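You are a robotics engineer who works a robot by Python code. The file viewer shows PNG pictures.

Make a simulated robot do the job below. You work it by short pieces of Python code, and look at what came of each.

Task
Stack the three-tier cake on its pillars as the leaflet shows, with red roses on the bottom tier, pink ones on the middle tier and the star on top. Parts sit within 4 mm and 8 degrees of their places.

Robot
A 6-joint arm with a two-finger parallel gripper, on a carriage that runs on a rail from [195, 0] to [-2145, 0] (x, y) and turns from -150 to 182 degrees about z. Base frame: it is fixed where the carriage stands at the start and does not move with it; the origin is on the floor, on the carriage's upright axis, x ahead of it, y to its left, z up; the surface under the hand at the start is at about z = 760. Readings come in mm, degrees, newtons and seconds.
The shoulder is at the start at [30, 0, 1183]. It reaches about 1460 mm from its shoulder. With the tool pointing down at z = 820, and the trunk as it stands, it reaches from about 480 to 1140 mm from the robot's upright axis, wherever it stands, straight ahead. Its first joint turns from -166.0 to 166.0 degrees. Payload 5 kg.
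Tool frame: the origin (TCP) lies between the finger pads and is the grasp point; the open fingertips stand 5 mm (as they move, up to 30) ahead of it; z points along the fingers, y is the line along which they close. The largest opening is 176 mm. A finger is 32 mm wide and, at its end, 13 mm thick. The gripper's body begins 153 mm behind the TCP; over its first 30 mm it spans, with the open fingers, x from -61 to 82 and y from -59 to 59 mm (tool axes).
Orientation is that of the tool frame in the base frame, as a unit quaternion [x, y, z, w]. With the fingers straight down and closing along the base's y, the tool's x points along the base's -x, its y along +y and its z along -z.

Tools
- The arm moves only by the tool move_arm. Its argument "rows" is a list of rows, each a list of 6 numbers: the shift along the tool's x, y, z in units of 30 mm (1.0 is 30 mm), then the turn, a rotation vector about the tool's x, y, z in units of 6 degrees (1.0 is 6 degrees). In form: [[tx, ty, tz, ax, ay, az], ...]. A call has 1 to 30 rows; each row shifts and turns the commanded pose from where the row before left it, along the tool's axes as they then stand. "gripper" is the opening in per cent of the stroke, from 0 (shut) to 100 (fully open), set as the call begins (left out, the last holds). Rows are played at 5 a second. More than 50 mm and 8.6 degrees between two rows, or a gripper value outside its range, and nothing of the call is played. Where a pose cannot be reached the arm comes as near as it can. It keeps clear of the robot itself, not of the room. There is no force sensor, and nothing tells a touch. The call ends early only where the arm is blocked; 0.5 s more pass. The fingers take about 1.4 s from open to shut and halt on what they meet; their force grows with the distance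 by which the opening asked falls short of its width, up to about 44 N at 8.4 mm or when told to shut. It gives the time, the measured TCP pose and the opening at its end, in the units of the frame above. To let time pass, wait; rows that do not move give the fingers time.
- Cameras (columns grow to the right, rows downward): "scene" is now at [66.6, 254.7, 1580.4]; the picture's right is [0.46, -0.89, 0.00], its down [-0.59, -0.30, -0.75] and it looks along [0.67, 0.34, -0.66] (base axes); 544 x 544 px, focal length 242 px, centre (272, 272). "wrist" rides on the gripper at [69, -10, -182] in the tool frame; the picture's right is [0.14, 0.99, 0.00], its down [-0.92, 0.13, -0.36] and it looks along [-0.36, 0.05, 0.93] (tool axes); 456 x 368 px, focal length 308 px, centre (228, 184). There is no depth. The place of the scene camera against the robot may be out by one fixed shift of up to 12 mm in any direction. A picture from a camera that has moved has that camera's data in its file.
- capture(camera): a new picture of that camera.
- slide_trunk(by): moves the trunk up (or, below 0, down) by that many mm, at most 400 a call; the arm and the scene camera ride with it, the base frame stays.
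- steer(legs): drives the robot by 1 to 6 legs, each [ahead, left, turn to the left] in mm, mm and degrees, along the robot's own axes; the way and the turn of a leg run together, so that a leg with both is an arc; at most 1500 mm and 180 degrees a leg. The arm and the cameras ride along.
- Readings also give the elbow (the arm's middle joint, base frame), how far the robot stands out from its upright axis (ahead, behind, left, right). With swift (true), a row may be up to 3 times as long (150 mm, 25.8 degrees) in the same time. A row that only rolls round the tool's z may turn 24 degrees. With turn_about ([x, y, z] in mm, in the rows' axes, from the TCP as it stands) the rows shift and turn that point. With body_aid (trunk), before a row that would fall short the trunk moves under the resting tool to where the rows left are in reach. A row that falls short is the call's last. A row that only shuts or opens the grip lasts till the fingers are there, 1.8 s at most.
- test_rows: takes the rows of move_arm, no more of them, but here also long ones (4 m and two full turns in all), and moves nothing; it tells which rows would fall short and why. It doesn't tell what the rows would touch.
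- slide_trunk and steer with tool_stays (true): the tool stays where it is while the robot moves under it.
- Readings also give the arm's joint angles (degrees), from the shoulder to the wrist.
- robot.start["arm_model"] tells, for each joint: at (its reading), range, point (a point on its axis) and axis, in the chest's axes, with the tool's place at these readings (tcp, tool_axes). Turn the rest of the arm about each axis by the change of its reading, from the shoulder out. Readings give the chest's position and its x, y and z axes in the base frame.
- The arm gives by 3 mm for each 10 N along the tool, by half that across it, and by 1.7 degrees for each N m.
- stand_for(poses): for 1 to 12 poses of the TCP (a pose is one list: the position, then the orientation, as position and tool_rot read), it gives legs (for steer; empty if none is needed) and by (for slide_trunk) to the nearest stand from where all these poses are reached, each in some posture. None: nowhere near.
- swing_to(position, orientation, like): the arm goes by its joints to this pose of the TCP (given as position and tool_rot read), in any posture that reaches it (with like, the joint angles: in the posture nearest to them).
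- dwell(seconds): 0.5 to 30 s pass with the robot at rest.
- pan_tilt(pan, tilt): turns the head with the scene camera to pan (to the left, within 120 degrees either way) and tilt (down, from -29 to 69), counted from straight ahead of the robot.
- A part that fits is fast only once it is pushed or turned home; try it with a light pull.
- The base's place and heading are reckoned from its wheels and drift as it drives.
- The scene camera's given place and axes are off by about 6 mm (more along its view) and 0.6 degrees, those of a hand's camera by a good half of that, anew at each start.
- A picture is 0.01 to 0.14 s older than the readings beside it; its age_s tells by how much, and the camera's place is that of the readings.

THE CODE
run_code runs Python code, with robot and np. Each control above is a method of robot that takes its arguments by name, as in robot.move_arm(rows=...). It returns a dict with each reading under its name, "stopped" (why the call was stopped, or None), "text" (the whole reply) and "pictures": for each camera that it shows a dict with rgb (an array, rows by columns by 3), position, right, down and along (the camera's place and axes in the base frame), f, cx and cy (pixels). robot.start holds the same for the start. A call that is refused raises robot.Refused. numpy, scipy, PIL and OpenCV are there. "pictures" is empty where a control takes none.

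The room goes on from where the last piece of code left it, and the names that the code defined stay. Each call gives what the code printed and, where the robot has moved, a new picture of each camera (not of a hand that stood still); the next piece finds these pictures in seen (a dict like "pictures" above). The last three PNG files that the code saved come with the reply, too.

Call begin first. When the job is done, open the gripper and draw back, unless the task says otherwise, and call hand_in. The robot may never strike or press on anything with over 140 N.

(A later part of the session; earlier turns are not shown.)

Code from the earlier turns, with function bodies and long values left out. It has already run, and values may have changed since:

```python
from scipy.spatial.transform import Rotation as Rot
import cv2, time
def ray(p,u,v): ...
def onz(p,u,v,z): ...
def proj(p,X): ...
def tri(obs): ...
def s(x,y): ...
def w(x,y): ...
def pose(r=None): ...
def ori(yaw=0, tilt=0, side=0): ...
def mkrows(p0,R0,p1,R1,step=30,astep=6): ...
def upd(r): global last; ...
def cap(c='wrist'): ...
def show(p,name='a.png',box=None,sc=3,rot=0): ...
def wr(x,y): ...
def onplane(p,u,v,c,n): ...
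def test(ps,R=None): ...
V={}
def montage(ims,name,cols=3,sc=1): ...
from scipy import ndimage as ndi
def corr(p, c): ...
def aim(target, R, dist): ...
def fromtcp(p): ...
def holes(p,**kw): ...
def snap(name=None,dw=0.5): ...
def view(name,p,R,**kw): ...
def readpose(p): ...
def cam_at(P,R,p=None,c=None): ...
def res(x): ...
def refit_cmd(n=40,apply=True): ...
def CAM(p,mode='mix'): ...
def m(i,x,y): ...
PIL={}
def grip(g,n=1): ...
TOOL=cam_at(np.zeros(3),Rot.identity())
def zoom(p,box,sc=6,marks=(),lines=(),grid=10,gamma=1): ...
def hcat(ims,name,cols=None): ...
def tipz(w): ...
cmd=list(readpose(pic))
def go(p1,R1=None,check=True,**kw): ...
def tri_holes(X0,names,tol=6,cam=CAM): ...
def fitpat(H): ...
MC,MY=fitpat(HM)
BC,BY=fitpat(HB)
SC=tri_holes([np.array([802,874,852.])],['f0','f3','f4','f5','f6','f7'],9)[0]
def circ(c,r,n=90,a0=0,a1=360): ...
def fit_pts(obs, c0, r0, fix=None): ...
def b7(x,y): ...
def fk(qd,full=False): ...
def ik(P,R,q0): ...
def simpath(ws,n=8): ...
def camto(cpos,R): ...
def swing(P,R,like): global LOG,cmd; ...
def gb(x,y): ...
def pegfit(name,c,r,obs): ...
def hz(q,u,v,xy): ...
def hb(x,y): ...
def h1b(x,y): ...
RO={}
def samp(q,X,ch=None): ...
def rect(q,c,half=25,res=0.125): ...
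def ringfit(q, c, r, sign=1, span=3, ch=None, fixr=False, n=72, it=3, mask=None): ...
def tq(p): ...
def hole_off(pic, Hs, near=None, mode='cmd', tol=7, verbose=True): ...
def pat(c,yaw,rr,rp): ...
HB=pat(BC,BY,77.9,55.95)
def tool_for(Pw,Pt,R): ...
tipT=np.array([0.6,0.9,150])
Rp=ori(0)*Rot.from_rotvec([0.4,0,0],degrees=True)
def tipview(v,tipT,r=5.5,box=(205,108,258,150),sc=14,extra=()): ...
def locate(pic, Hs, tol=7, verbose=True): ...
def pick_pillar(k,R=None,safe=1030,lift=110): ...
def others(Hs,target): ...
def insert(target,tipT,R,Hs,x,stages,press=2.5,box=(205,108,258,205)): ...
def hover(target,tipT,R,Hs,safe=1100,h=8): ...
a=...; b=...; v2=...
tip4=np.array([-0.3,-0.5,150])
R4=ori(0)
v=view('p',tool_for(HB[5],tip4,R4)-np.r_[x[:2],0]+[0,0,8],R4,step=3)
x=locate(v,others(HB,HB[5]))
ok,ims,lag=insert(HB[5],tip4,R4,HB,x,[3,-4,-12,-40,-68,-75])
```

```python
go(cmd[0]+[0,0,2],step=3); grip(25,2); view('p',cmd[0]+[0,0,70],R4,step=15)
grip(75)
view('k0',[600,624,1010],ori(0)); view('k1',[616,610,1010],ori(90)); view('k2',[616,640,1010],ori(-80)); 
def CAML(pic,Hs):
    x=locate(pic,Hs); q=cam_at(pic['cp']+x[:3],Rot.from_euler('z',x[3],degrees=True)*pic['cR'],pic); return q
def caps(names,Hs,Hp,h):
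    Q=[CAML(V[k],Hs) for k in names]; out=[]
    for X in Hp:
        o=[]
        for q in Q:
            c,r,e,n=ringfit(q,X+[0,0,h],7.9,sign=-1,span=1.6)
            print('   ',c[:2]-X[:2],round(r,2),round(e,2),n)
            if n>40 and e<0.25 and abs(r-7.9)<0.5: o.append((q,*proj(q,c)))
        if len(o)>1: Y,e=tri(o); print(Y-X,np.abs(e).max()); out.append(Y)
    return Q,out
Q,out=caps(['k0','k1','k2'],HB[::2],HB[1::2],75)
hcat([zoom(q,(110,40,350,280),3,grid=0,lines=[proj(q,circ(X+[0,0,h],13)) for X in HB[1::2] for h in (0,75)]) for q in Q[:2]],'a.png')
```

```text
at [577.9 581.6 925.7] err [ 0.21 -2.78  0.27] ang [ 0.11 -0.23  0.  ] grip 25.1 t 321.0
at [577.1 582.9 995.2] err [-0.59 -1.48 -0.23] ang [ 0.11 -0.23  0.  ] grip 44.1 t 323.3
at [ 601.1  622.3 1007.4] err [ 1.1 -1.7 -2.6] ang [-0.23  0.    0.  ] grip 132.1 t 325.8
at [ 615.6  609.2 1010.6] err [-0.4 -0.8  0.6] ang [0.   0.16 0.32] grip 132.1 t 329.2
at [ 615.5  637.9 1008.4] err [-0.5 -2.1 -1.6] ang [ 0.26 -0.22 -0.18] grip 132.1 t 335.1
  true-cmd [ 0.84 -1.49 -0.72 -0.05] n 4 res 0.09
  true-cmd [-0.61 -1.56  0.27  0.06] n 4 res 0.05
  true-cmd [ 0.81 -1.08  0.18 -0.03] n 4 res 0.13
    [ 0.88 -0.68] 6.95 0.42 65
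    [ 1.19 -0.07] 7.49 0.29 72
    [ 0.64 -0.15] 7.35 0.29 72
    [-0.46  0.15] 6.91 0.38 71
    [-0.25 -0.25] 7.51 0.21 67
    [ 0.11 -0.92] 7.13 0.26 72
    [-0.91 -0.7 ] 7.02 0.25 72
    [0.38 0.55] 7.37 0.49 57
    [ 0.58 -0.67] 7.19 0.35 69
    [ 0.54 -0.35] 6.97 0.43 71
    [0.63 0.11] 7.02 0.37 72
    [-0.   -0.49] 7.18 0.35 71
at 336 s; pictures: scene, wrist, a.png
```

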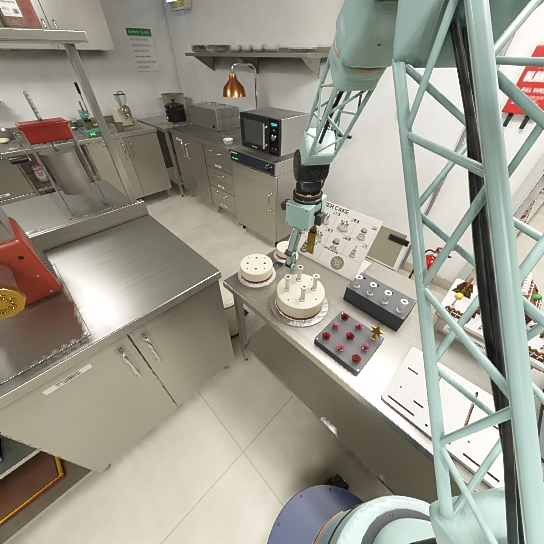

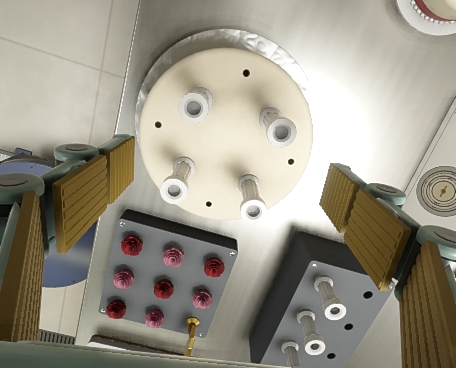

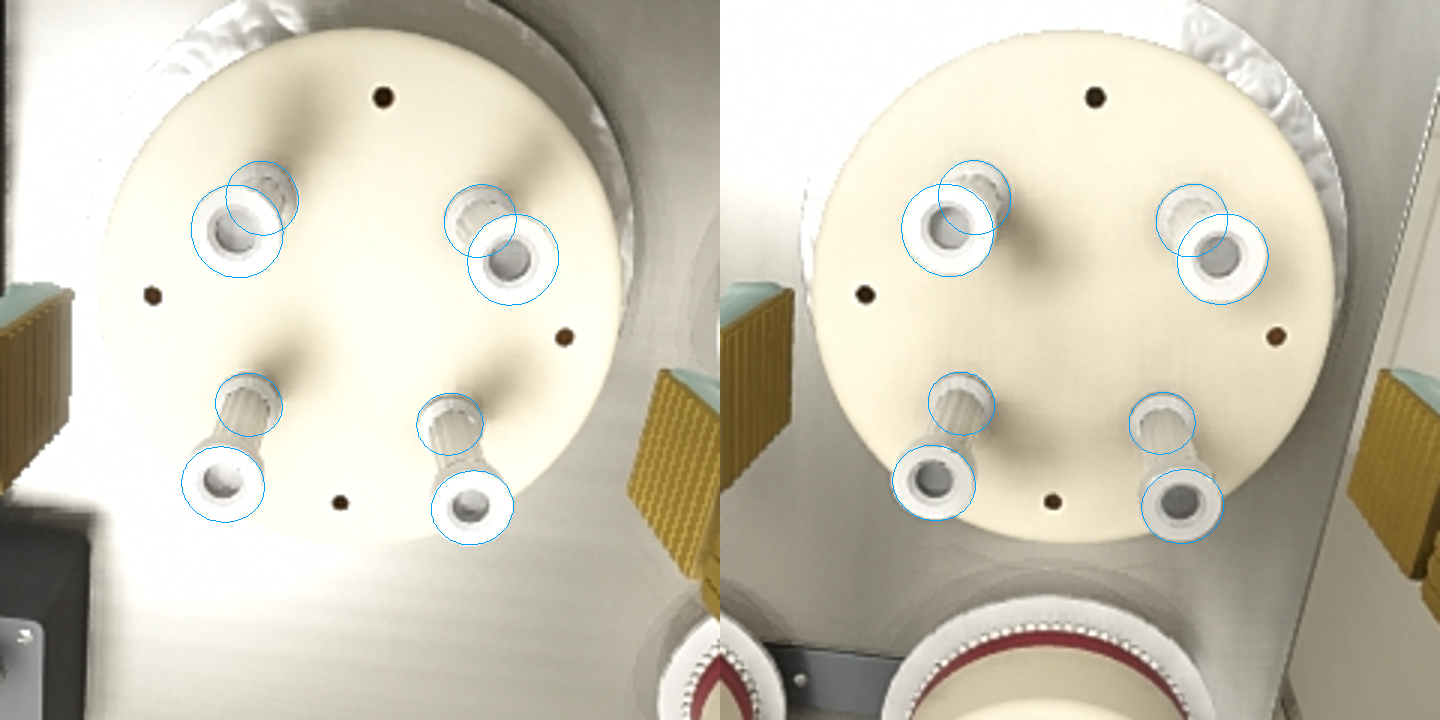

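```python
def boxpts(x,y,z,d=4):
    g=[np.linspace(a,b,max(2,int(abs(b-a)/d)+1)) for a,b in (x,y,z)]
    return np.stack(np.meshgrid(*g),-1).reshape(-1,3)
def grip_pts(w):
    t=tipz(w); P=[]
    for s_ in (1,-1):
        P+= [boxpts((-16,16),(s_*w/2,s_*(w/2+13)),(t-43,t),3),boxpts((-22,22),(s_*(w/2+2),s_*(w/2+29)),(t-108,t-38),4)]
        for f in np.linspace(0,1,8): 
            yc=(w/2+15)*(1-f)+43*f; zc=(t-95)*(1-f)-150*f; P.append(boxpts((-20,20),(s_*(yc-15),s_*(yc+15)),(zc-5,zc+5),8))
    P+=[boxpts((-61,82),(-59,59),(-183,-153),12),boxpts((-61,95),(-80,80),(-263,-183),15)]
    return np.concatenate(P)
def dcyl(P,c,r,z0,z1):
    a=np.linalg.norm(P[:,:2]-np.array(c)[:2],axis=1)-r; b=np.maximum(z0-P[:,2],P[:,2]-z1)
    return np.hypot(np.maximum(a,0),np.maximum(b,0))+np.minimum(np.maximum(a,b),0)
def dbox(P,lo,hi):
    q=np.maximum(np.array(lo)-P,P-np.array(hi)); return np.linalg.norm(np.maximum(q,0),axis=1)+np.minimum(q.max(1),0)
ROSE={k:np.array([534.8+62*(int(k[1])//3),306.3+62*(int(k[1])%3),795.]) for k in RO}
OBST={'tray':lambda P:dbox(P,[505,277,700],[689,460,795]),'rack':lambda P:dbox(P,[775,258,700],[905,505,842]),'star':lambda P:dbox(P,[654,277,815],[664,334,874]),
 'cake1':lambda P:dcyl(P,BC,100,700,851.7),'leaflet':lambda P:np.where((P[:,1]>515)&(P[:,2]<1040),(P-[924,645,805])@np.array([-0.84,0.0,0.54]),99),
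 'mid':lambda P:dcyl(P,MC,90,700,858),'small':lambda P:dcyl(P,SC,64,700,848),'house':lambda P:dbox(P,[780,-200,700],[1100,200,1000])}
for j in (1,3,5,7): OBST[f'L{j}']=(lambda P,j=j:dcyl(P,HB[j],13,851,927))
for k in ROSE: OBST[k]=(lambda P,k=k:dcyl(P,ROSE[k],16,795,819))
for k in ('s0','s1','s2','s3'): OBST[k]=(lambda P,k=k:dcyl(P,PIL[k],13,842,897))
def clear(P,R,w,skip=(),lim=30):
    X=R.apply(grip_pts(w))+P; d={k:round(float(f(X).min()),1) for k,f in OBST.items() if k not in skip}
    return {k:v for k,v in d.items() if v<lim}
TIL=15
roseT=np.array([-5.5,-0.6,25.0])   # tool point that meets the rose axis 12 mm above its seat
for k in ('r0','r2','r4','r8'):
    R=ori(-90,TIL); print(k,clear(tool_for(ROSE[k]+[0,0,12],roseT,R),R,48,skip=[k]))
for j,yaw in ((0,181.7),(2,-88.3),(4,1.7),(6,91.7)):
    R=ori(yaw,TIL); print(j,clear(tool_for(HB[j]+[0,0,12],roseT,R),R,42))
refit_cmd(n=12)
R=ori(-90,TIL); P=tool_for(ROSE['r2']+[0,0,12],roseT,R)
go([P[0],P[1],1010],R,grip=27.5)
a=view('p',P+[0,0,50],R,step=20)
def roseov(q,c): return [proj(q,circ(c+[0,0,h],r)) for h,r in ((0,10),(17,15.5),(23.5,4))]
q=CAM(a); zoom(q,(170,80,300,210),7,lines=roseov(q,ROSE['r2'])).save('a.png')
```

```text
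r0 {'tray': 2.2, 'p1': 24.8, 'p3': 8.4, 'r4': 18.0}
r2 {'tray': 2.2, 'p5': 8.4}
r4 {'tray': 2.2, 'star': 27.3, 'p1': 9.6, 'r2': 18.2, 'p5': 24.8, 'p7': 8.4, 'r8': 18.0}
r8 {'tray': 2.2, 'p5': 9.6}
0 {'cake1': 2.4, 'L1': 14.8, 'L7': 14.6}
2 {'cake1': 2.4, 'L1': 14.6, 'L3': 14.8}
4 {'cake1': 2.4, 'L3': 14.6, 'L5': 14.8}
6 {'cake1': 2.4, 'L5': 14.6, 'L7': 14.8}
G [ 0.32 -1.62  0.01  0.19 -0.08  0.01] res [0.33 0.64 0.95 0.12 0.13 0.04]
at [ 536.4  443.  1011.8] err [1.   0.92 1.8 ] ang [0.06 0.01 0.08] grip 48.5 t 337.7
at [534.6 441.6 880.5] err [-0.8  -0.48  0.78] ang [-0.19  0.1   0.15] grip 48.5 t 339.5
at 340 s; pictures: scene, wrist, a.png
```

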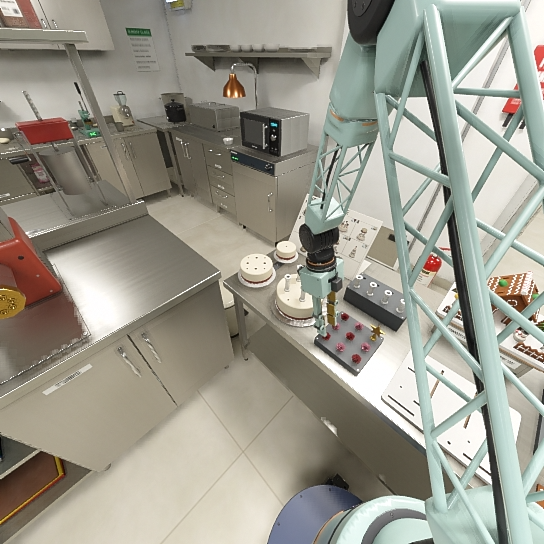

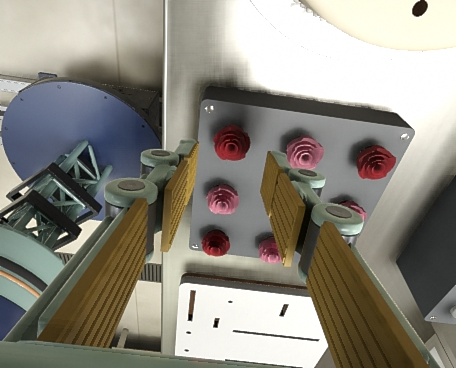

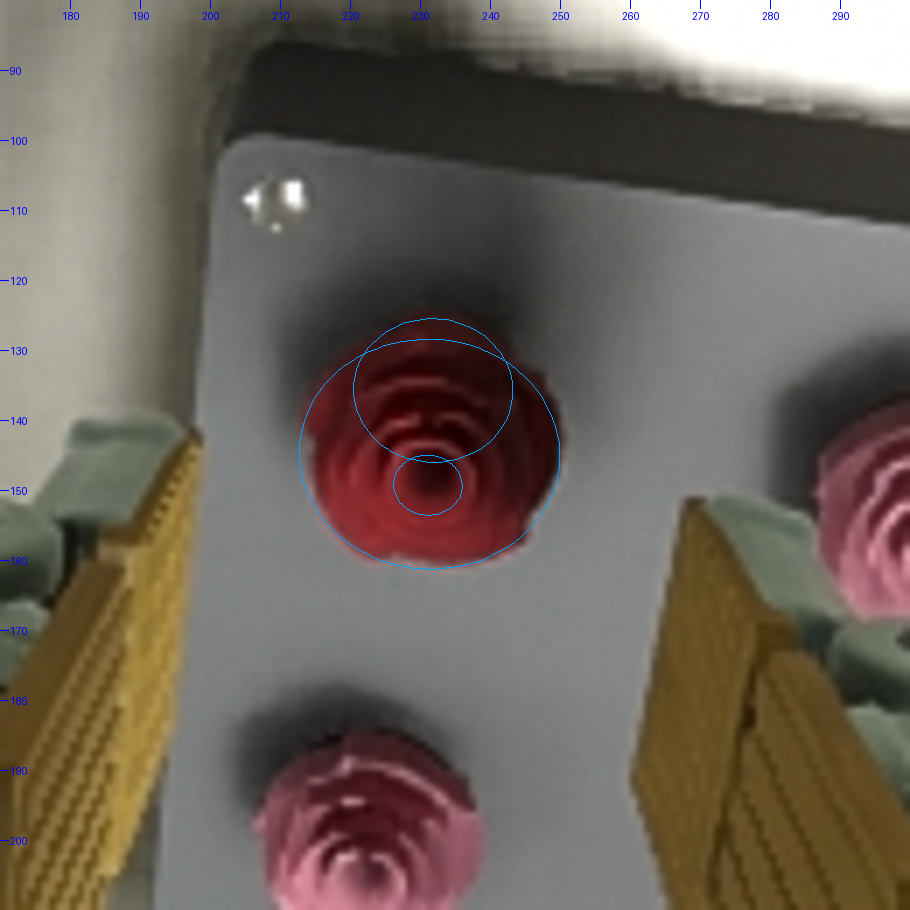

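```python
roseT=np.array([-5.5,-0.6,26.0]); P=tool_for(ROSE['r2']+[0,0,12],roseT,R)
go(P+[0,0,12],R,step=12); a=view('p',P,R,step=4)
print('w',grip(13.5,3)); b=snap()
go(cmd[0]+[0,0,10],step=4); c1=view('p',cmd[0]+[0,0,25],R,step=8); c2=view('p',cmd[0]+[0,0,25],R,step=12)
hcat([zoom(i,(195,105,270,195),6) for i in (a,b,c1,c2)],'a.png')
```

```text
at [534.8 441.6 842.9] err [-0.6  -0.74  0.21] ang [-0.03  0.1   0.15] grip 48.5 t 341.2
at [535.6 442.  831. ] err [ 0.2  -0.34  0.31] ang [-0.03  0.1   0.15] grip 48.5 t 342.0
w 27.9
at [535.1 442.7 840.7] err [-0.3   0.36  0.01] ang [-0.03  0.1   0.15] grip 27.9 t 345.1
at [535.3 442.9 866.7] err [-0.1   0.56  1.01] ang [-0.03  0.1   0.15] grip 27.9 t 346.3
at [534.9 442.5 891.1] err [-0.5   0.16  0.41] ang [-0.03  0.1   0.15] grip 27.9 t 347.9
at 348 s; pictures: scene, wrist, a.png
```

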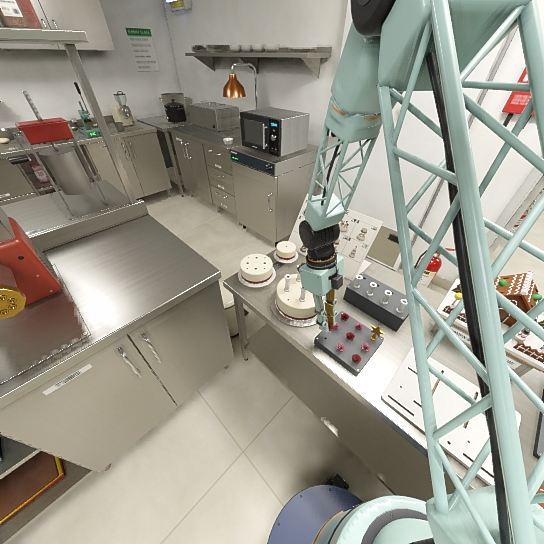

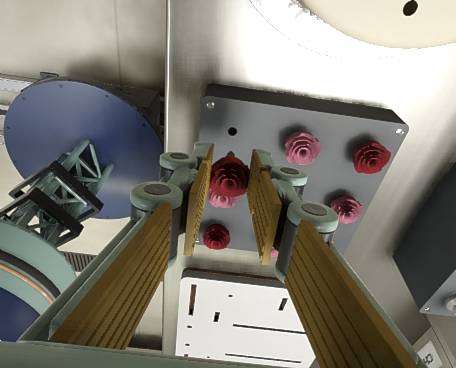

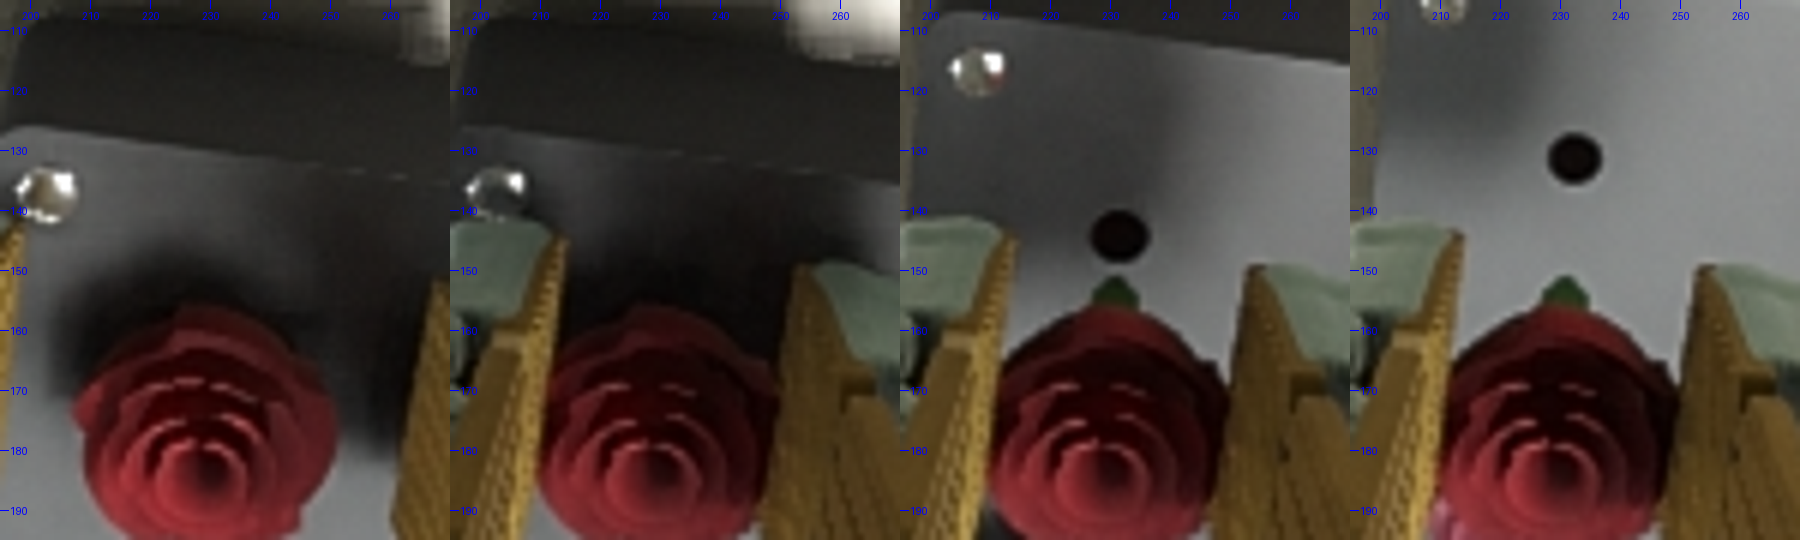

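```python
print(onz(CAM(c1),231.2,144.2,795),onz(CAM(c2),232.3,131.3,795))
dn=ori(0,TIL).inv().apply([0,0,-1]); print(dn)
for L in (18,20,22,24): print(L,proj(TOOL,roseT+dn*(12+L)))
STEM=22
def rose_tip(u,v):
    # tip on the level plane STEM below the seat
    return onplane(TOOL,u,v,roseT+dn*(12+STEM),dn)
def find_tip(pic):
    a=pic['rgb'].astype(float); g=(a[...,1]-0.5*(a[...,0]+a[...,2]))/(a.sum(2)+30); sub=g[140:165,220:243]
    lab,n=ndi.label(sub>0.055)
    if n==0: return None
    k=np.argmax(ndi.sum(sub>0.055,lab,range(1,n+1)))+1; yy,xx=np.nonzero(lab==k); top=yy.min()
    sel=yy<=top+3
    return xx[sel].mean()+220.5, top+140.0, len(yy)
print(find_tip(c1),find_tip(c2))
tipR=rose_tip(230.8,152.3); print(tipR)
def tcircle(c,r): 
    return c+ori(0,TIL).inv().apply(circ([0,0,0],r))
def roseview(pic,tipR,sc=12,box=(212,128,252,170)):
    t=tq(pic); return zoom(t,box,sc,marks=[proj(t,tipR)],lines=[proj(t,tcircle(tipR,3.5))])
del OBST['r2']
def goyaw(P,y0,y1,tilt,**kw):
    n=int(np.ceil(abs(y1-y0)/100)) or 1; p0=cmd[0].copy()
    for i in range(1,n+1): go(p0+(np.array(P)-p0)*i/n,ori(y0+(y1-y0)*i/n,tilt),**kw)
R=ori(-88.3,TIL); tgt=HB[2]
go([cmd[0][0],cmd[0][1],1010]); P=tool_for(tgt,tipR,R); go([P[0],P[1],1010],R)
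v=view('p',P+[0,0,30],R,step=15); x=locate(v,HB[::2]); hole_off(v,HB[::2])
hcat([roseview(i,tipR) for i in (c2,v)],'a.png')
```

```text
[534.55 430.63 795.  ] [534.74 429.95 795.  ]
[0.26 0.   0.97]
18 [230.63 155.15]
20 [230.71 153.87]
22 [230.78 152.61]
24 [230.85 151.36]
(np.float64(231.0263157894737), np.float64(152.0), 19) (np.float64(231.23684210526315), np.float64(152.0), 19)
[ 3.58 -0.62 58.77]
at [ 535.9  442.7 1009.8] err [ 0.5   0.36 -0.2 ] ang [-0.03  0.1   0.15] grip 27.9 t 349.6
at [ 615.3  714.5 1010.3] err [0.93 0.51 0.3 ] ang [-0.12  0.23  0.07] grip 27.9 t 352.0
at [614.9 713.9 938.5] err [ 0.53 -0.09 -0.89] ang [-0.12  0.05 -0.07] grip 27.9 t 353.4
  true-cmd [ 0.79 -0.73 -1.56 -0.12] n 2 res 0.04
hole offsets [(1, [-0.68, -0.07]), (3, [-0.32, -1.06])]
at 354 s; pictures: scene, wrist, a.png
```

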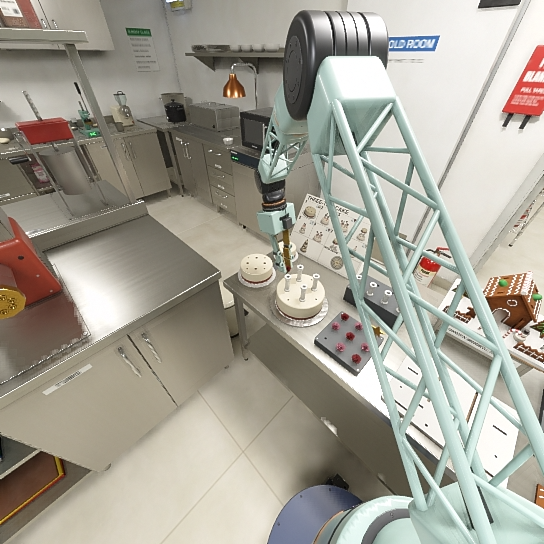

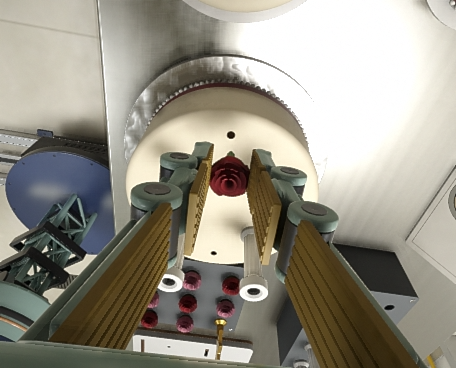

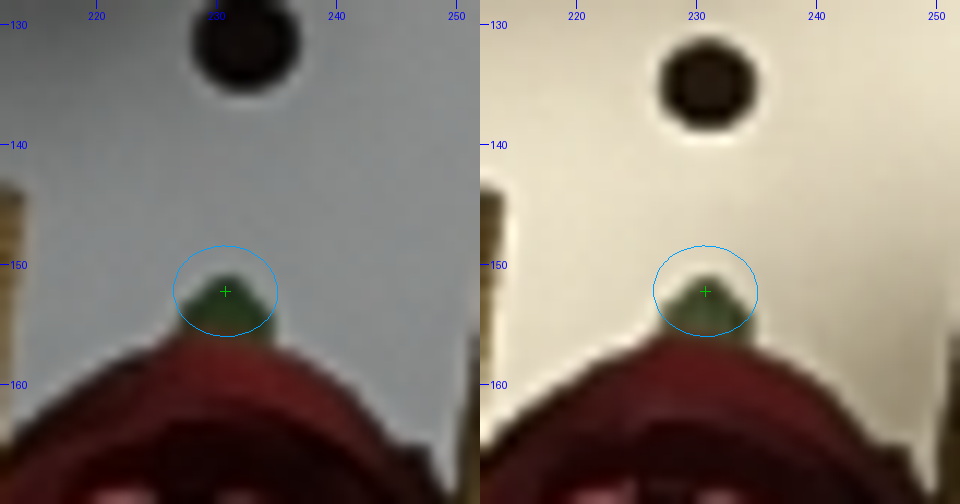

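```python
def tgt_off(pic,tgt):
    o=hole_off(pic,[tgt],verbose=False)
    return np.r_[o[0][1],0] if o else None
def rose_shift(a,b,box=(216,160,244,192)):
    A=a['rgb'][box[1]:box[3],box[0]:box[2],0].astype(np.float32);B=b['rgb'][box[1]-8:box[3]+8,box[0]-8:box[2]+8,0].astype(np.float32)
    A=cv2.resize(np.log(A+10),None,fx=4,fy=4,interpolation=cv2.INTER_CUBIC);B=cv2.resize(np.log(B+10),None,fx=4,fy=4,interpolation=cv2.INTER_CUBIC)
    A-=cv2.GaussianBlur(A,(0,0),10);B-=cv2.GaussianBlur(B,(0,0),10)
    r=cv2.matchTemplate(B,A,cv2.TM_CCOEFF_NORMED); j=np.unravel_index(r.argmax(),r.shape); return np.array([j[1]/4-8,j[0]/4-8]),round(float(r.max()),2)
def put_rose(tgt,tipR,R,v,L=STEM,press=1.8):
    P=tool_for(tgt,tipR,R); off=tgt_off(v,tgt); ims=[]; zs=[readpose(v)[0][2]-v['cp'][2]]
    v1=view('p',P+off+[0,0,13],R,step=6,verbose=False); o1=tgt_off(v1,tgt); print('offsets',off,o1); ims.append(v1); zs.append(readpose(v1)[0][2]-v1['cp'][2])
    if o1 is not None: off=(off+o1)/2 if np.linalg.norm(off-o1)<1.2 else o1
    ok=True
    for d in (2,-5,-13,-L+1,-L-press):
        w_=view('p',P+off+[0,0,d],R,step=2.5,verbose=False); ims.append(w_); lag=readpose(w_)[0]-w_['cp']; sh=rose_shift(v1,w_); print(d,'lag',lag,'slip',sh,w_['grip'])
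        if d>-L and (lag[2]-np.mean(zs)>2.5 or (np.abs(sh[0]).max()>2 and sh[1]>0.5)):
            print('resists'); ok=False; go(cmd[0]+[0,0,6],step=2); break
        if d>-6: zs.append(lag[2])
    return ok,ims
ok,ims=put_rose(tgt,tipR,R,v)
hcat([roseview(i,tipR,5,(203,128,258,205)) for i in ims],'a.png')
```

```text
offsets [-0.68 -0.07  0.  ] None
2 lag [ 0.59 -0.5  -0.95] slip (array([0., 0.]), 0.96) 27.9
-5 lag [0.4  0.03 0.45] slip (array([0., 0.]), 0.94) 27.9
-13 lag [ 0.8  -0.13  0.02] slip (array([0., 0.]), 0.88) 27.9
-21 lag [ 0.51 -0.24  0.27] slip (array([0., 0.]), 0.84) 27.9
-23.8 lag [ 0.52 -0.7   0.95] slip (array([0., 0.]), 0.85) 27.9
at 363 s; pictures: scene, wrist, a.png
```

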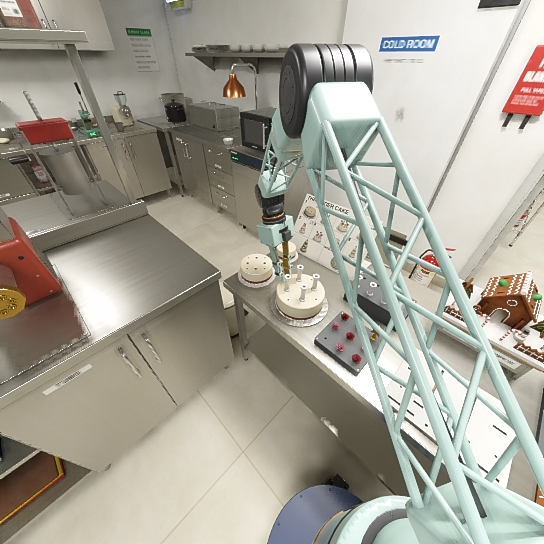

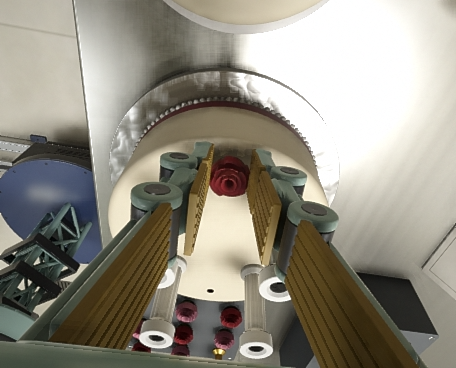

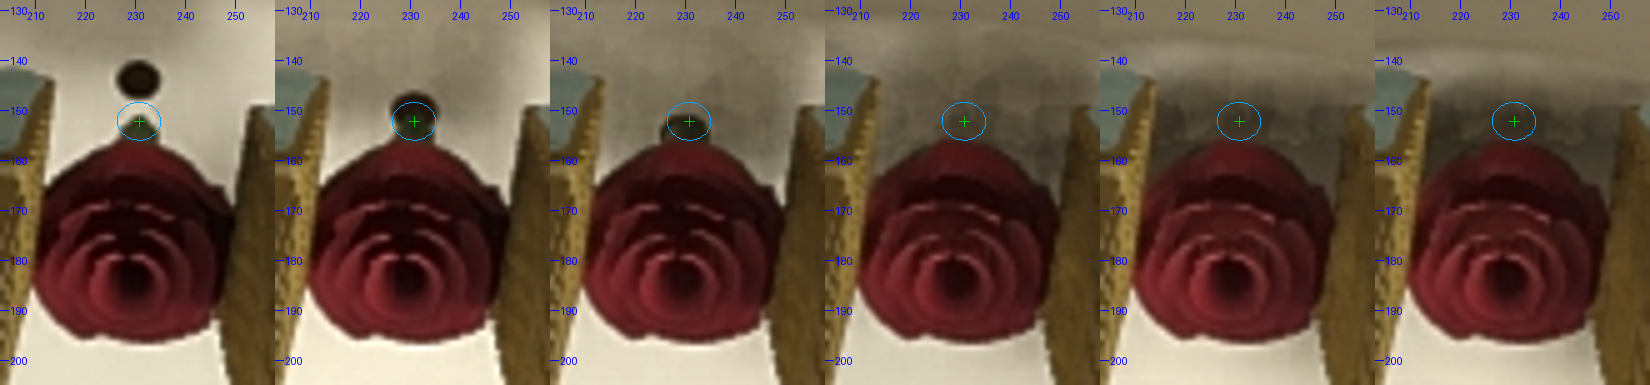

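```python
w_=view('p',cmd[0]+[0,0,-1.2],R,step=1.2,verbose=False); print(readpose(w_)[0]-w_['cp'],rose_shift(ims[0],w_))
go(cmd[0]+[0,0,2],step=2,verbose=False); grip(22.5,2); a=snap(); print(rose_shift(ims[0],a))
go(cmd[0]+[0,0,25],step=8,verbose=False); b=view('p',cmd[0]+[0,0,30],R,step=15)
q=CAM(b); hcat([zoom(a,(195,125,265,205),7),zoom(q,(195,100,265,180),7,lines=roseov(q,tgt))],'a.png')
OBST['R2']=lambda P:dcyl(P,HB[2],16,851,876)
```

```text
[ 0.53 -0.6   2.14] (array([0., 0.]), 0.85)
(array([0.  , 0.75]), 0.79)
at [614.9 714.2 939.9] err [ 1.22  0.28 -1.49] ang [ 0.05  0.05 -0.07] grip 40.1 t 367.7
at 368 s; pictures: scene, wrist, a.png
```

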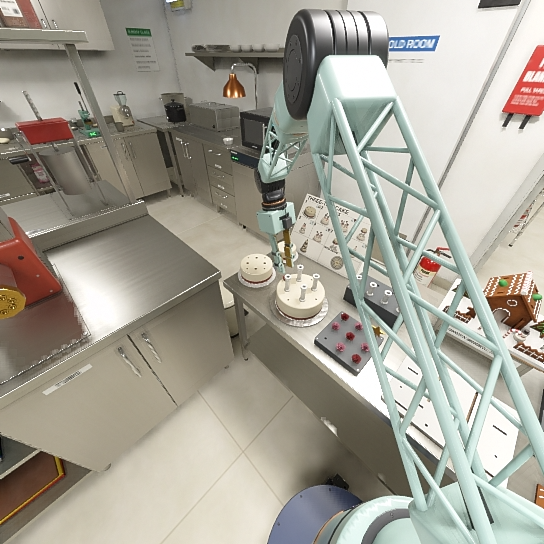

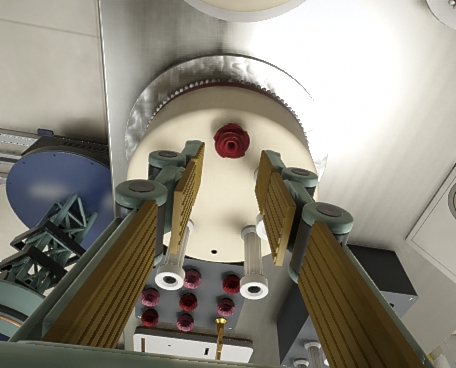

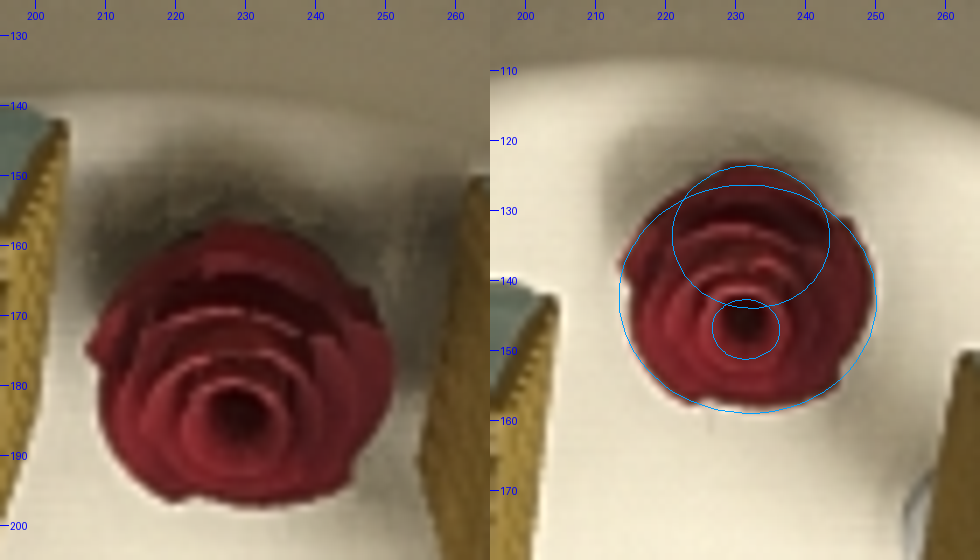

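```python
def tgt_off(pic,tgt,r=3.6):
    q=CAM(pic,'cmd'); best=None
    g=np.arange(-4,4.01,0.5); a=np.linspace(0,2*np.pi,24,endpoint=False); d=np.stack([np.cos(a),np.sin(a),0*a],1)
    C=np.stack(np.meshgrid(g,g,[0.]),-1).reshape(-1,1,3)+tgt
    sc_=np.median(samp(q,C+d*(r+1.0))-samp(q,C+d*(r-1.0)),axis=1)+0.3*np.mean(samp(q,C+d*(r+1.0))-samp(q,C+d*(r-1.0)),axis=1)
    c0=C[sc_.argmax(),0]; c,rr,e,n=ringfit(q,c0,r,sign=-1,span=1.8)
    if n<40 or e>0.2 or abs(rr-r)>0.6: print('hole fit poor',c-tgt,rr,e,n); return None
    return c-tgt
print(tgt_off(v,tgt),tgt_off(ims[0],tgt))
YAW=-88.3
def pick_rose(k,yaw=-90,safe=1010):
    global YAW
    R=ori(yaw,TIL); P=tool_for(ROSE[k]+[0,0,12],roseT,R); print('clear',clear(P,R,48,skip=[k]))
    if cmd[0][2]<safe: go([cmd[0][0],cmd[0][1],safe],verbose=False)
    goyaw([P[0],P[1],max(safe,cmd[0][2])],YAW,yaw,TIL,grip=27.5,verbose=False); YAW=yaw
    a=view('p',P+[0,0,50],R,step=20,verbose=False); d=readpose(a)[0]-a['cp']; 
    a2=view('p',P+[0,0,12],R,step=12,verbose=False); d=(d+readpose(a2)[0]-a2['cp'])/2; print('bias',d)
    a3=view('p',P-0.7*d,R,step=4,verbose=False)
    print('w',grip(13.5,3)); b=snap()
    go(cmd[0]+[0,0,10],step=4,verbose=False); c1=view('p',cmd[0]+[0,0,25],R,step=8,verbose=False); c2=view('p',cmd[0]+[0,0,25],R,step=12)
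    OBST.pop(k,None)
    o=tgt_off(c1,ROSE[k]); 
    ft=find_tip(c2); print('tip px',ft,'tray hole off',o,'lift',c1['cp']-b['cp'])
    return a3,b,c1,c2,ft
def hover_rose(tgt,tipR,yaw,safe=1010):
    global YAW
    R=ori(yaw,TIL); P=tool_for(tgt,tipR,R); print('clear',clear(P-[0,0,STEM],R,40))
    go([cmd[0][0],cmd[0][1],safe],verbose=False); goyaw([P[0],P[1],safe],YAW,yaw,TIL,verbose=False); YAW=yaw
    v=view('p',P+[0,0,30],R,step=15); print('off',tgt_off(v,tgt),'tip px',find_tip(v)); return R,v
a3,b,c1,c2,ft=pick_rose('r8')
tipR=rose_tip(ft[0]-0.3,ft[1]+0.3); print(tipR); tgt=HB[4]
R,v=hover_rose(tgt,tipR,1.7)
hcat([roseview(i,tipR,6,(203,120,258,205)) for i in (a3,b,c1,c2,v)],'a.png')
```

```text
[-0.66 -0.13  0.  ] [-1.14  0.15  0.  ]
clear {'tray': 3.1, 'p5': 9.6}
bias [ 0.05  0.88 -0.44]
w 28.2
at [659.2 442.3 890.4] err [-0.17  0.58 -0.6 ] ang [-0.03  0.24 -0.03] grip 28.2 t 383.1
tip px (np.float64(231.14705882352942), np.float64(152.0), 18) tray hole off [ 0.33 -0.73  0.  ] lift [ 0.  0. 35.]
[ 3.58 -0.58 58.77]
clear {'cake1': 3.4, 'L3': 14.7, 'L5': 15.0}
at [528.  622.1 939.1] err [ 1.21 -0.17 -0.29] ang [ 0.02 -0.17 -0.08] grip 28.2 t 389.7
off [-0.23 -1.33  0.  ] tip px (np.float64(231.0), np.float64(152.0), 18)
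at 390 s; pictures: scene, wrist, a.png
```

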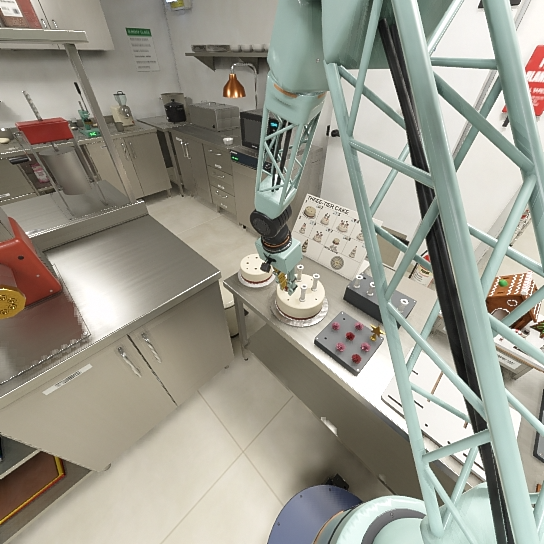

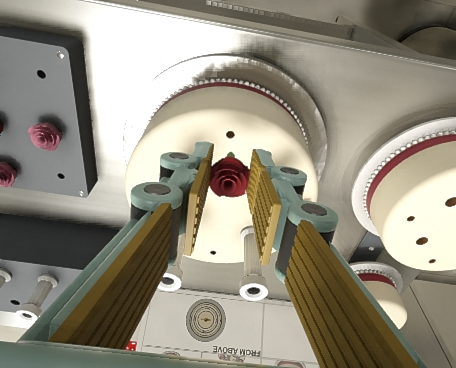

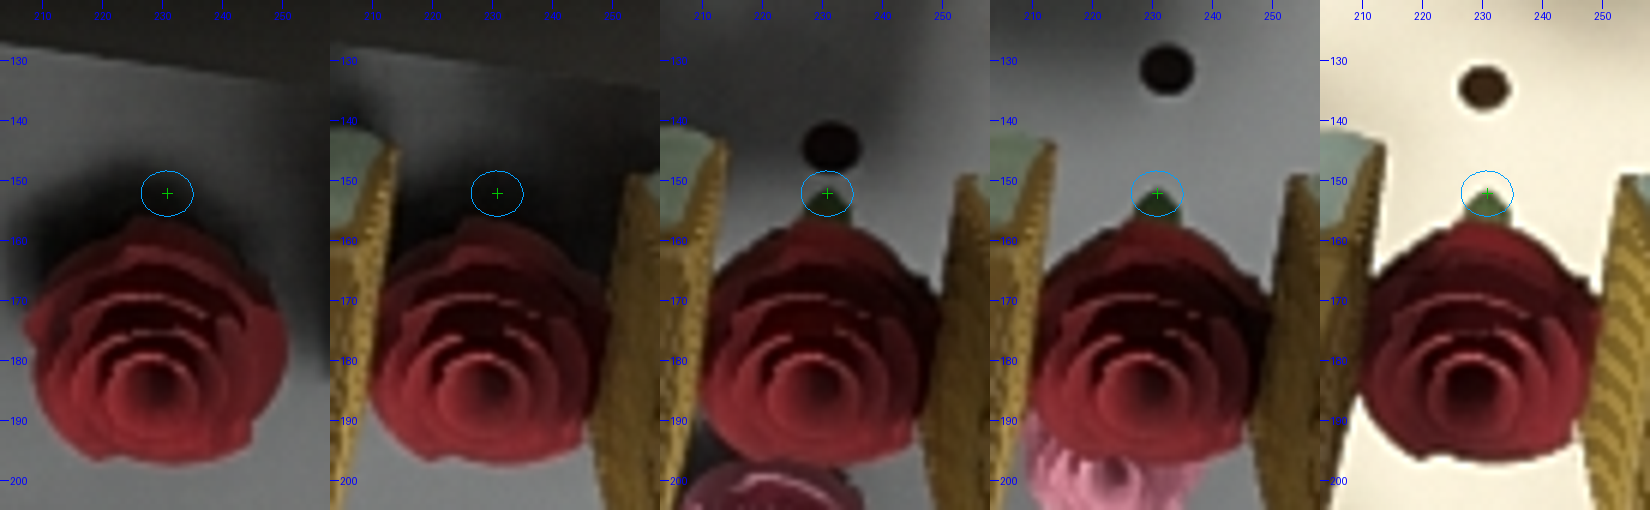

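```python
def finish_rose(tgt,R,ims,op=22.5,name='b.png'):
    go(cmd[0]+[0,0,2],step=2,verbose=False); grip(op,2); a=snap(); print('after release',rose_shift(ims[0],a))
    go(cmd[0]+[0,0,25],step=8,verbose=False); b=view('p',cmd[0]+[0,0,30],R,step=15); q=CAM(b)
    hcat([roseview(i,tipR,4,(203,120,258,205)) for i in ims+[a]]+[zoom(q,(203,100,258,185),4,lines=roseov(q,tgt))],name)
    OBST['R%d_%d'%(tgt[0],tgt[1])]=lambda P,c=tgt.copy():dcyl(P,c,16,c[2],c[2]+24)
ok,ims=put_rose(tgt,tipR,R,v,press=2.6)
if ok:
    finish_rose(tgt,R,ims)
    a3,b,c1,c2,ft=pick_rose('r0')
    tipR=rose_tip(ft[0]-0.3,ft[1]+0.3); print(tipR); tgt=HB[6]
    R,v=hover_rose(tgt,tipR,91.7)
    hcat([roseview(i,tipR,6,(203,120,258,205)) for i in (a3,b,c1,c2,v)],'a.png')
```

```text
offsets [-0.23 -1.33  0.  ] [ 0.12 -1.87  0.  ]
2 lag [ 0.19 -0.65 -0.32] slip (array([0., 0.]), 0.97) 28.2
-5 lag [ 0.3   0.09 -1.28] slip (array([0., 0.]), 0.94) 28.2
-13 lag [1.2  0.93 0.04] slip (array([0., 0.]), 0.89) 28.2
-21 lag [0.22 0.54 0.16] slip (array([0., 0.]), 0.87) 28.2
-24.6 lag [0.55 0.62 2.51] slip (array([0., 0.]), 0.86) 28.2
after release (array([ 0.  , -0.25]), 0.86)
at [527.5 620.9 941.4] err [ 0.76  0.23 -0.39] ang [ 0.02 -0.06 -0.08] grip 40.3 t 402.8
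clear {'tray': 3.1, 'p1': 25.2, 'p3': 8.4, 'r4': 18.5}
bias [ 0.4   0.43 -0.38]
w 28.1
at [533.8 317.7 889.5] err [-1.32 -0.34 -1.46] ang [-0.19  0.24 -0.03] grip 28.1 t 420.1
tip px (np.float64(231.65), np.float64(152.0), 20) tray hole off [ 0.51 -0.62  0.  ] lift [ 0.  0. 35.]
[ 3.64 -0.18 58.75]
clear {'cake1': 3.4, 'L5': 14.8, 'L7': 14.9}
at [620.2 534.2 939.2] err [ 1.3  -0.6  -0.19] ang [ 0.37  0.05 -0.14] grip 28.1 t 429.4
off [0.8  0.08 0.  ] tip px (np.float64(231.7), np.float64(152.0), 15)
at 430 s; pictures: scene, wrist, b.png, a.png
```

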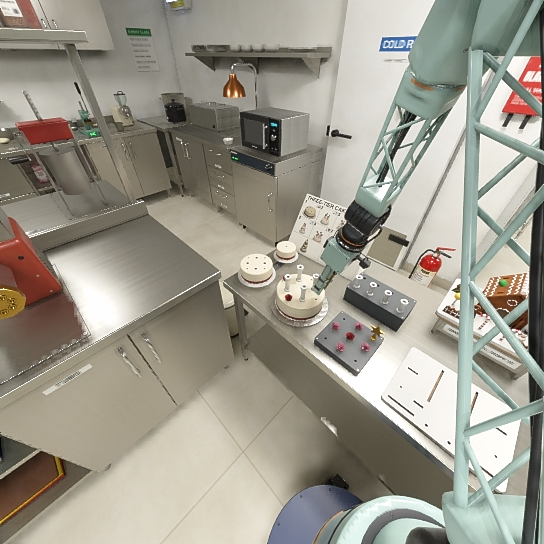

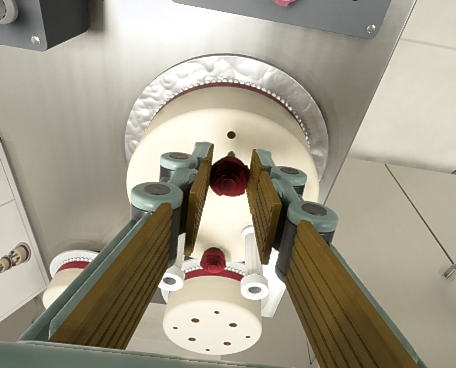

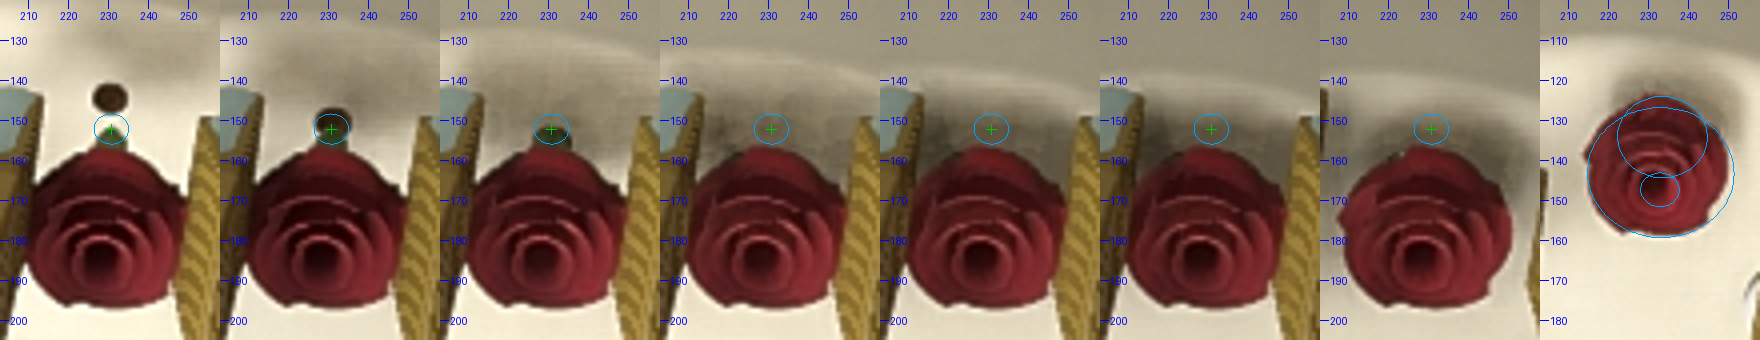

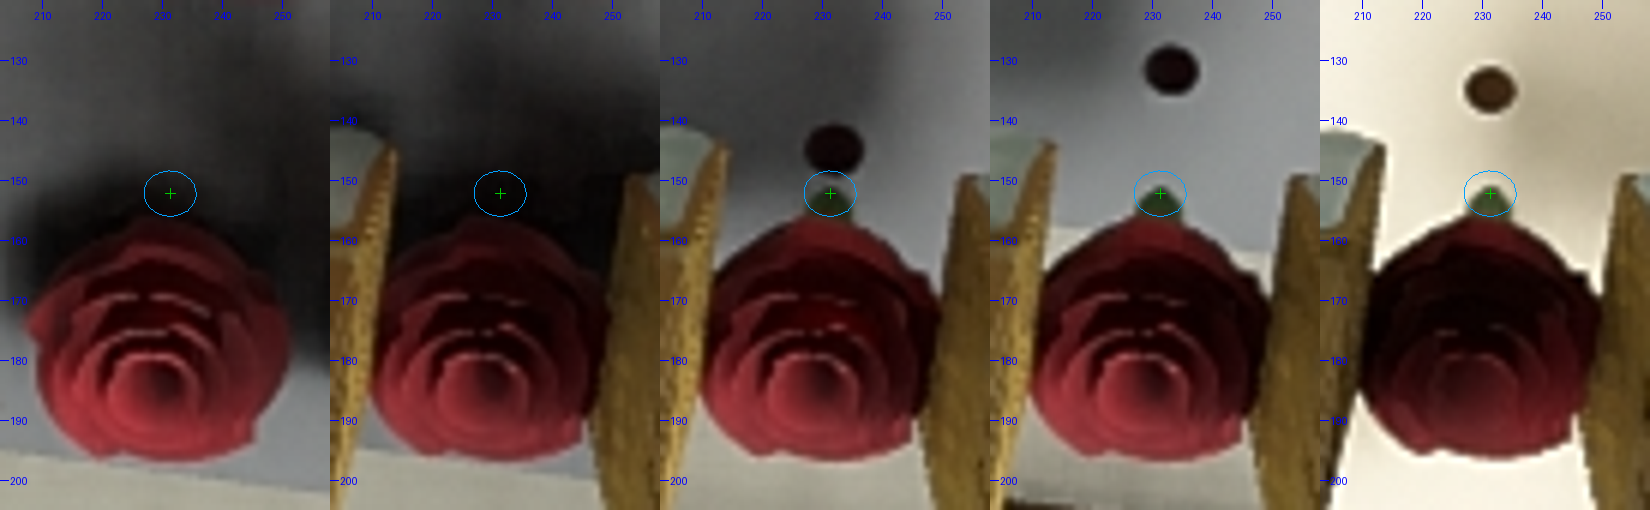

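```python
ok,ims=put_rose(tgt,tipR,R,v,press=2.6)
if ok:
    finish_rose(tgt,R,ims)
    R_=ori(180,TIL); cl=clear(tool_for(ROSE['r4']+[0,0,12],roseT,R_),R_,48,skip=['r4','tray']); print(cl); assert min(cl.values())>5
    a3,b,c1,c2,ft=pick_rose('r4',yaw=180)
    tipR=rose_tip(ft[0]-0.3,ft[1]+0.3); print(tipR); tgt=HB[0]
    R,v=hover_rose(tgt,tipR,181.7)
    hcat([roseview(i,tipR,6,(203,120,258,205)) for i in (a3,b,c1,c2,v)],'a.png')
```

```text
offsets [0.8  0.08 0.  ] [0.64 0.48 0.  ]
2 lag [ 1.32 -0.03 -1.05] slip (array([0., 0.]), 0.87) 28.1
-5 lag [ 1.24 -0.29 -0.49] slip (array([ 0. , -0.5]), 0.41) 28.1
-13 lag [ 0.13  0.76 -0.85] slip (array([ 0.25, -0.5 ]), 0.33) 28.1
-21 lag [-0.1  -0.78 -0.03] slip (array([ 0.25, -0.5 ]), 0.33) 28.1
-24.6 lag [ 0.11 -0.95  2.3 ] slip (array([ 0.25, -0.5 ]), 0.32) 28.1
after release (array([0.5 , 0.25]), 0.28)
at [620.3 536.  940.5] err [ 0.69  0.92 -1.29] ang [ 0.03  0.39 -0.34] grip 40.1 t 443.2
{'star': 10.4, 'p3': 8.4, 'p5': 9.6, 'p7': 25.2}
clear {'tray': 3.1, 'star': 10.4, 'p3': 8.4, 'p5': 9.6, 'p7': 25.2}
bias [ 0.52 -0.18 -0.29]
w 28.0
at [609.1 367.9 889.5] err [ 0.62  0.07 -1.39] ang [-0.03 -0.07 -0.23] grip 28.0 t 458.7
hole fit poor [-0.2   0.37  0.  ] 4.201501580003491 0.08095037488593615 72
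tip px (np.float64(230.6904761904762), np.float64(150.0), 35) tray hole off None lift [ 0.  0. 35.]
[ 5.3  -1.19 58.3 ]
clear {'cake1': 3.4, 'L1': 13.5, 'L7': 12.9}
at [705.8 624.7 938.1] err [ 1.52 -1.08 -1.29] ang [ 0.19  0.18 -0.22] grip 28.0 t 464.4
off [-0.59  0.99  0.  ] tip px (np.float64(230.5), np.float64(151.0), 26)
at 465 s; pictures: scene, wrist, b.png, a.png
```

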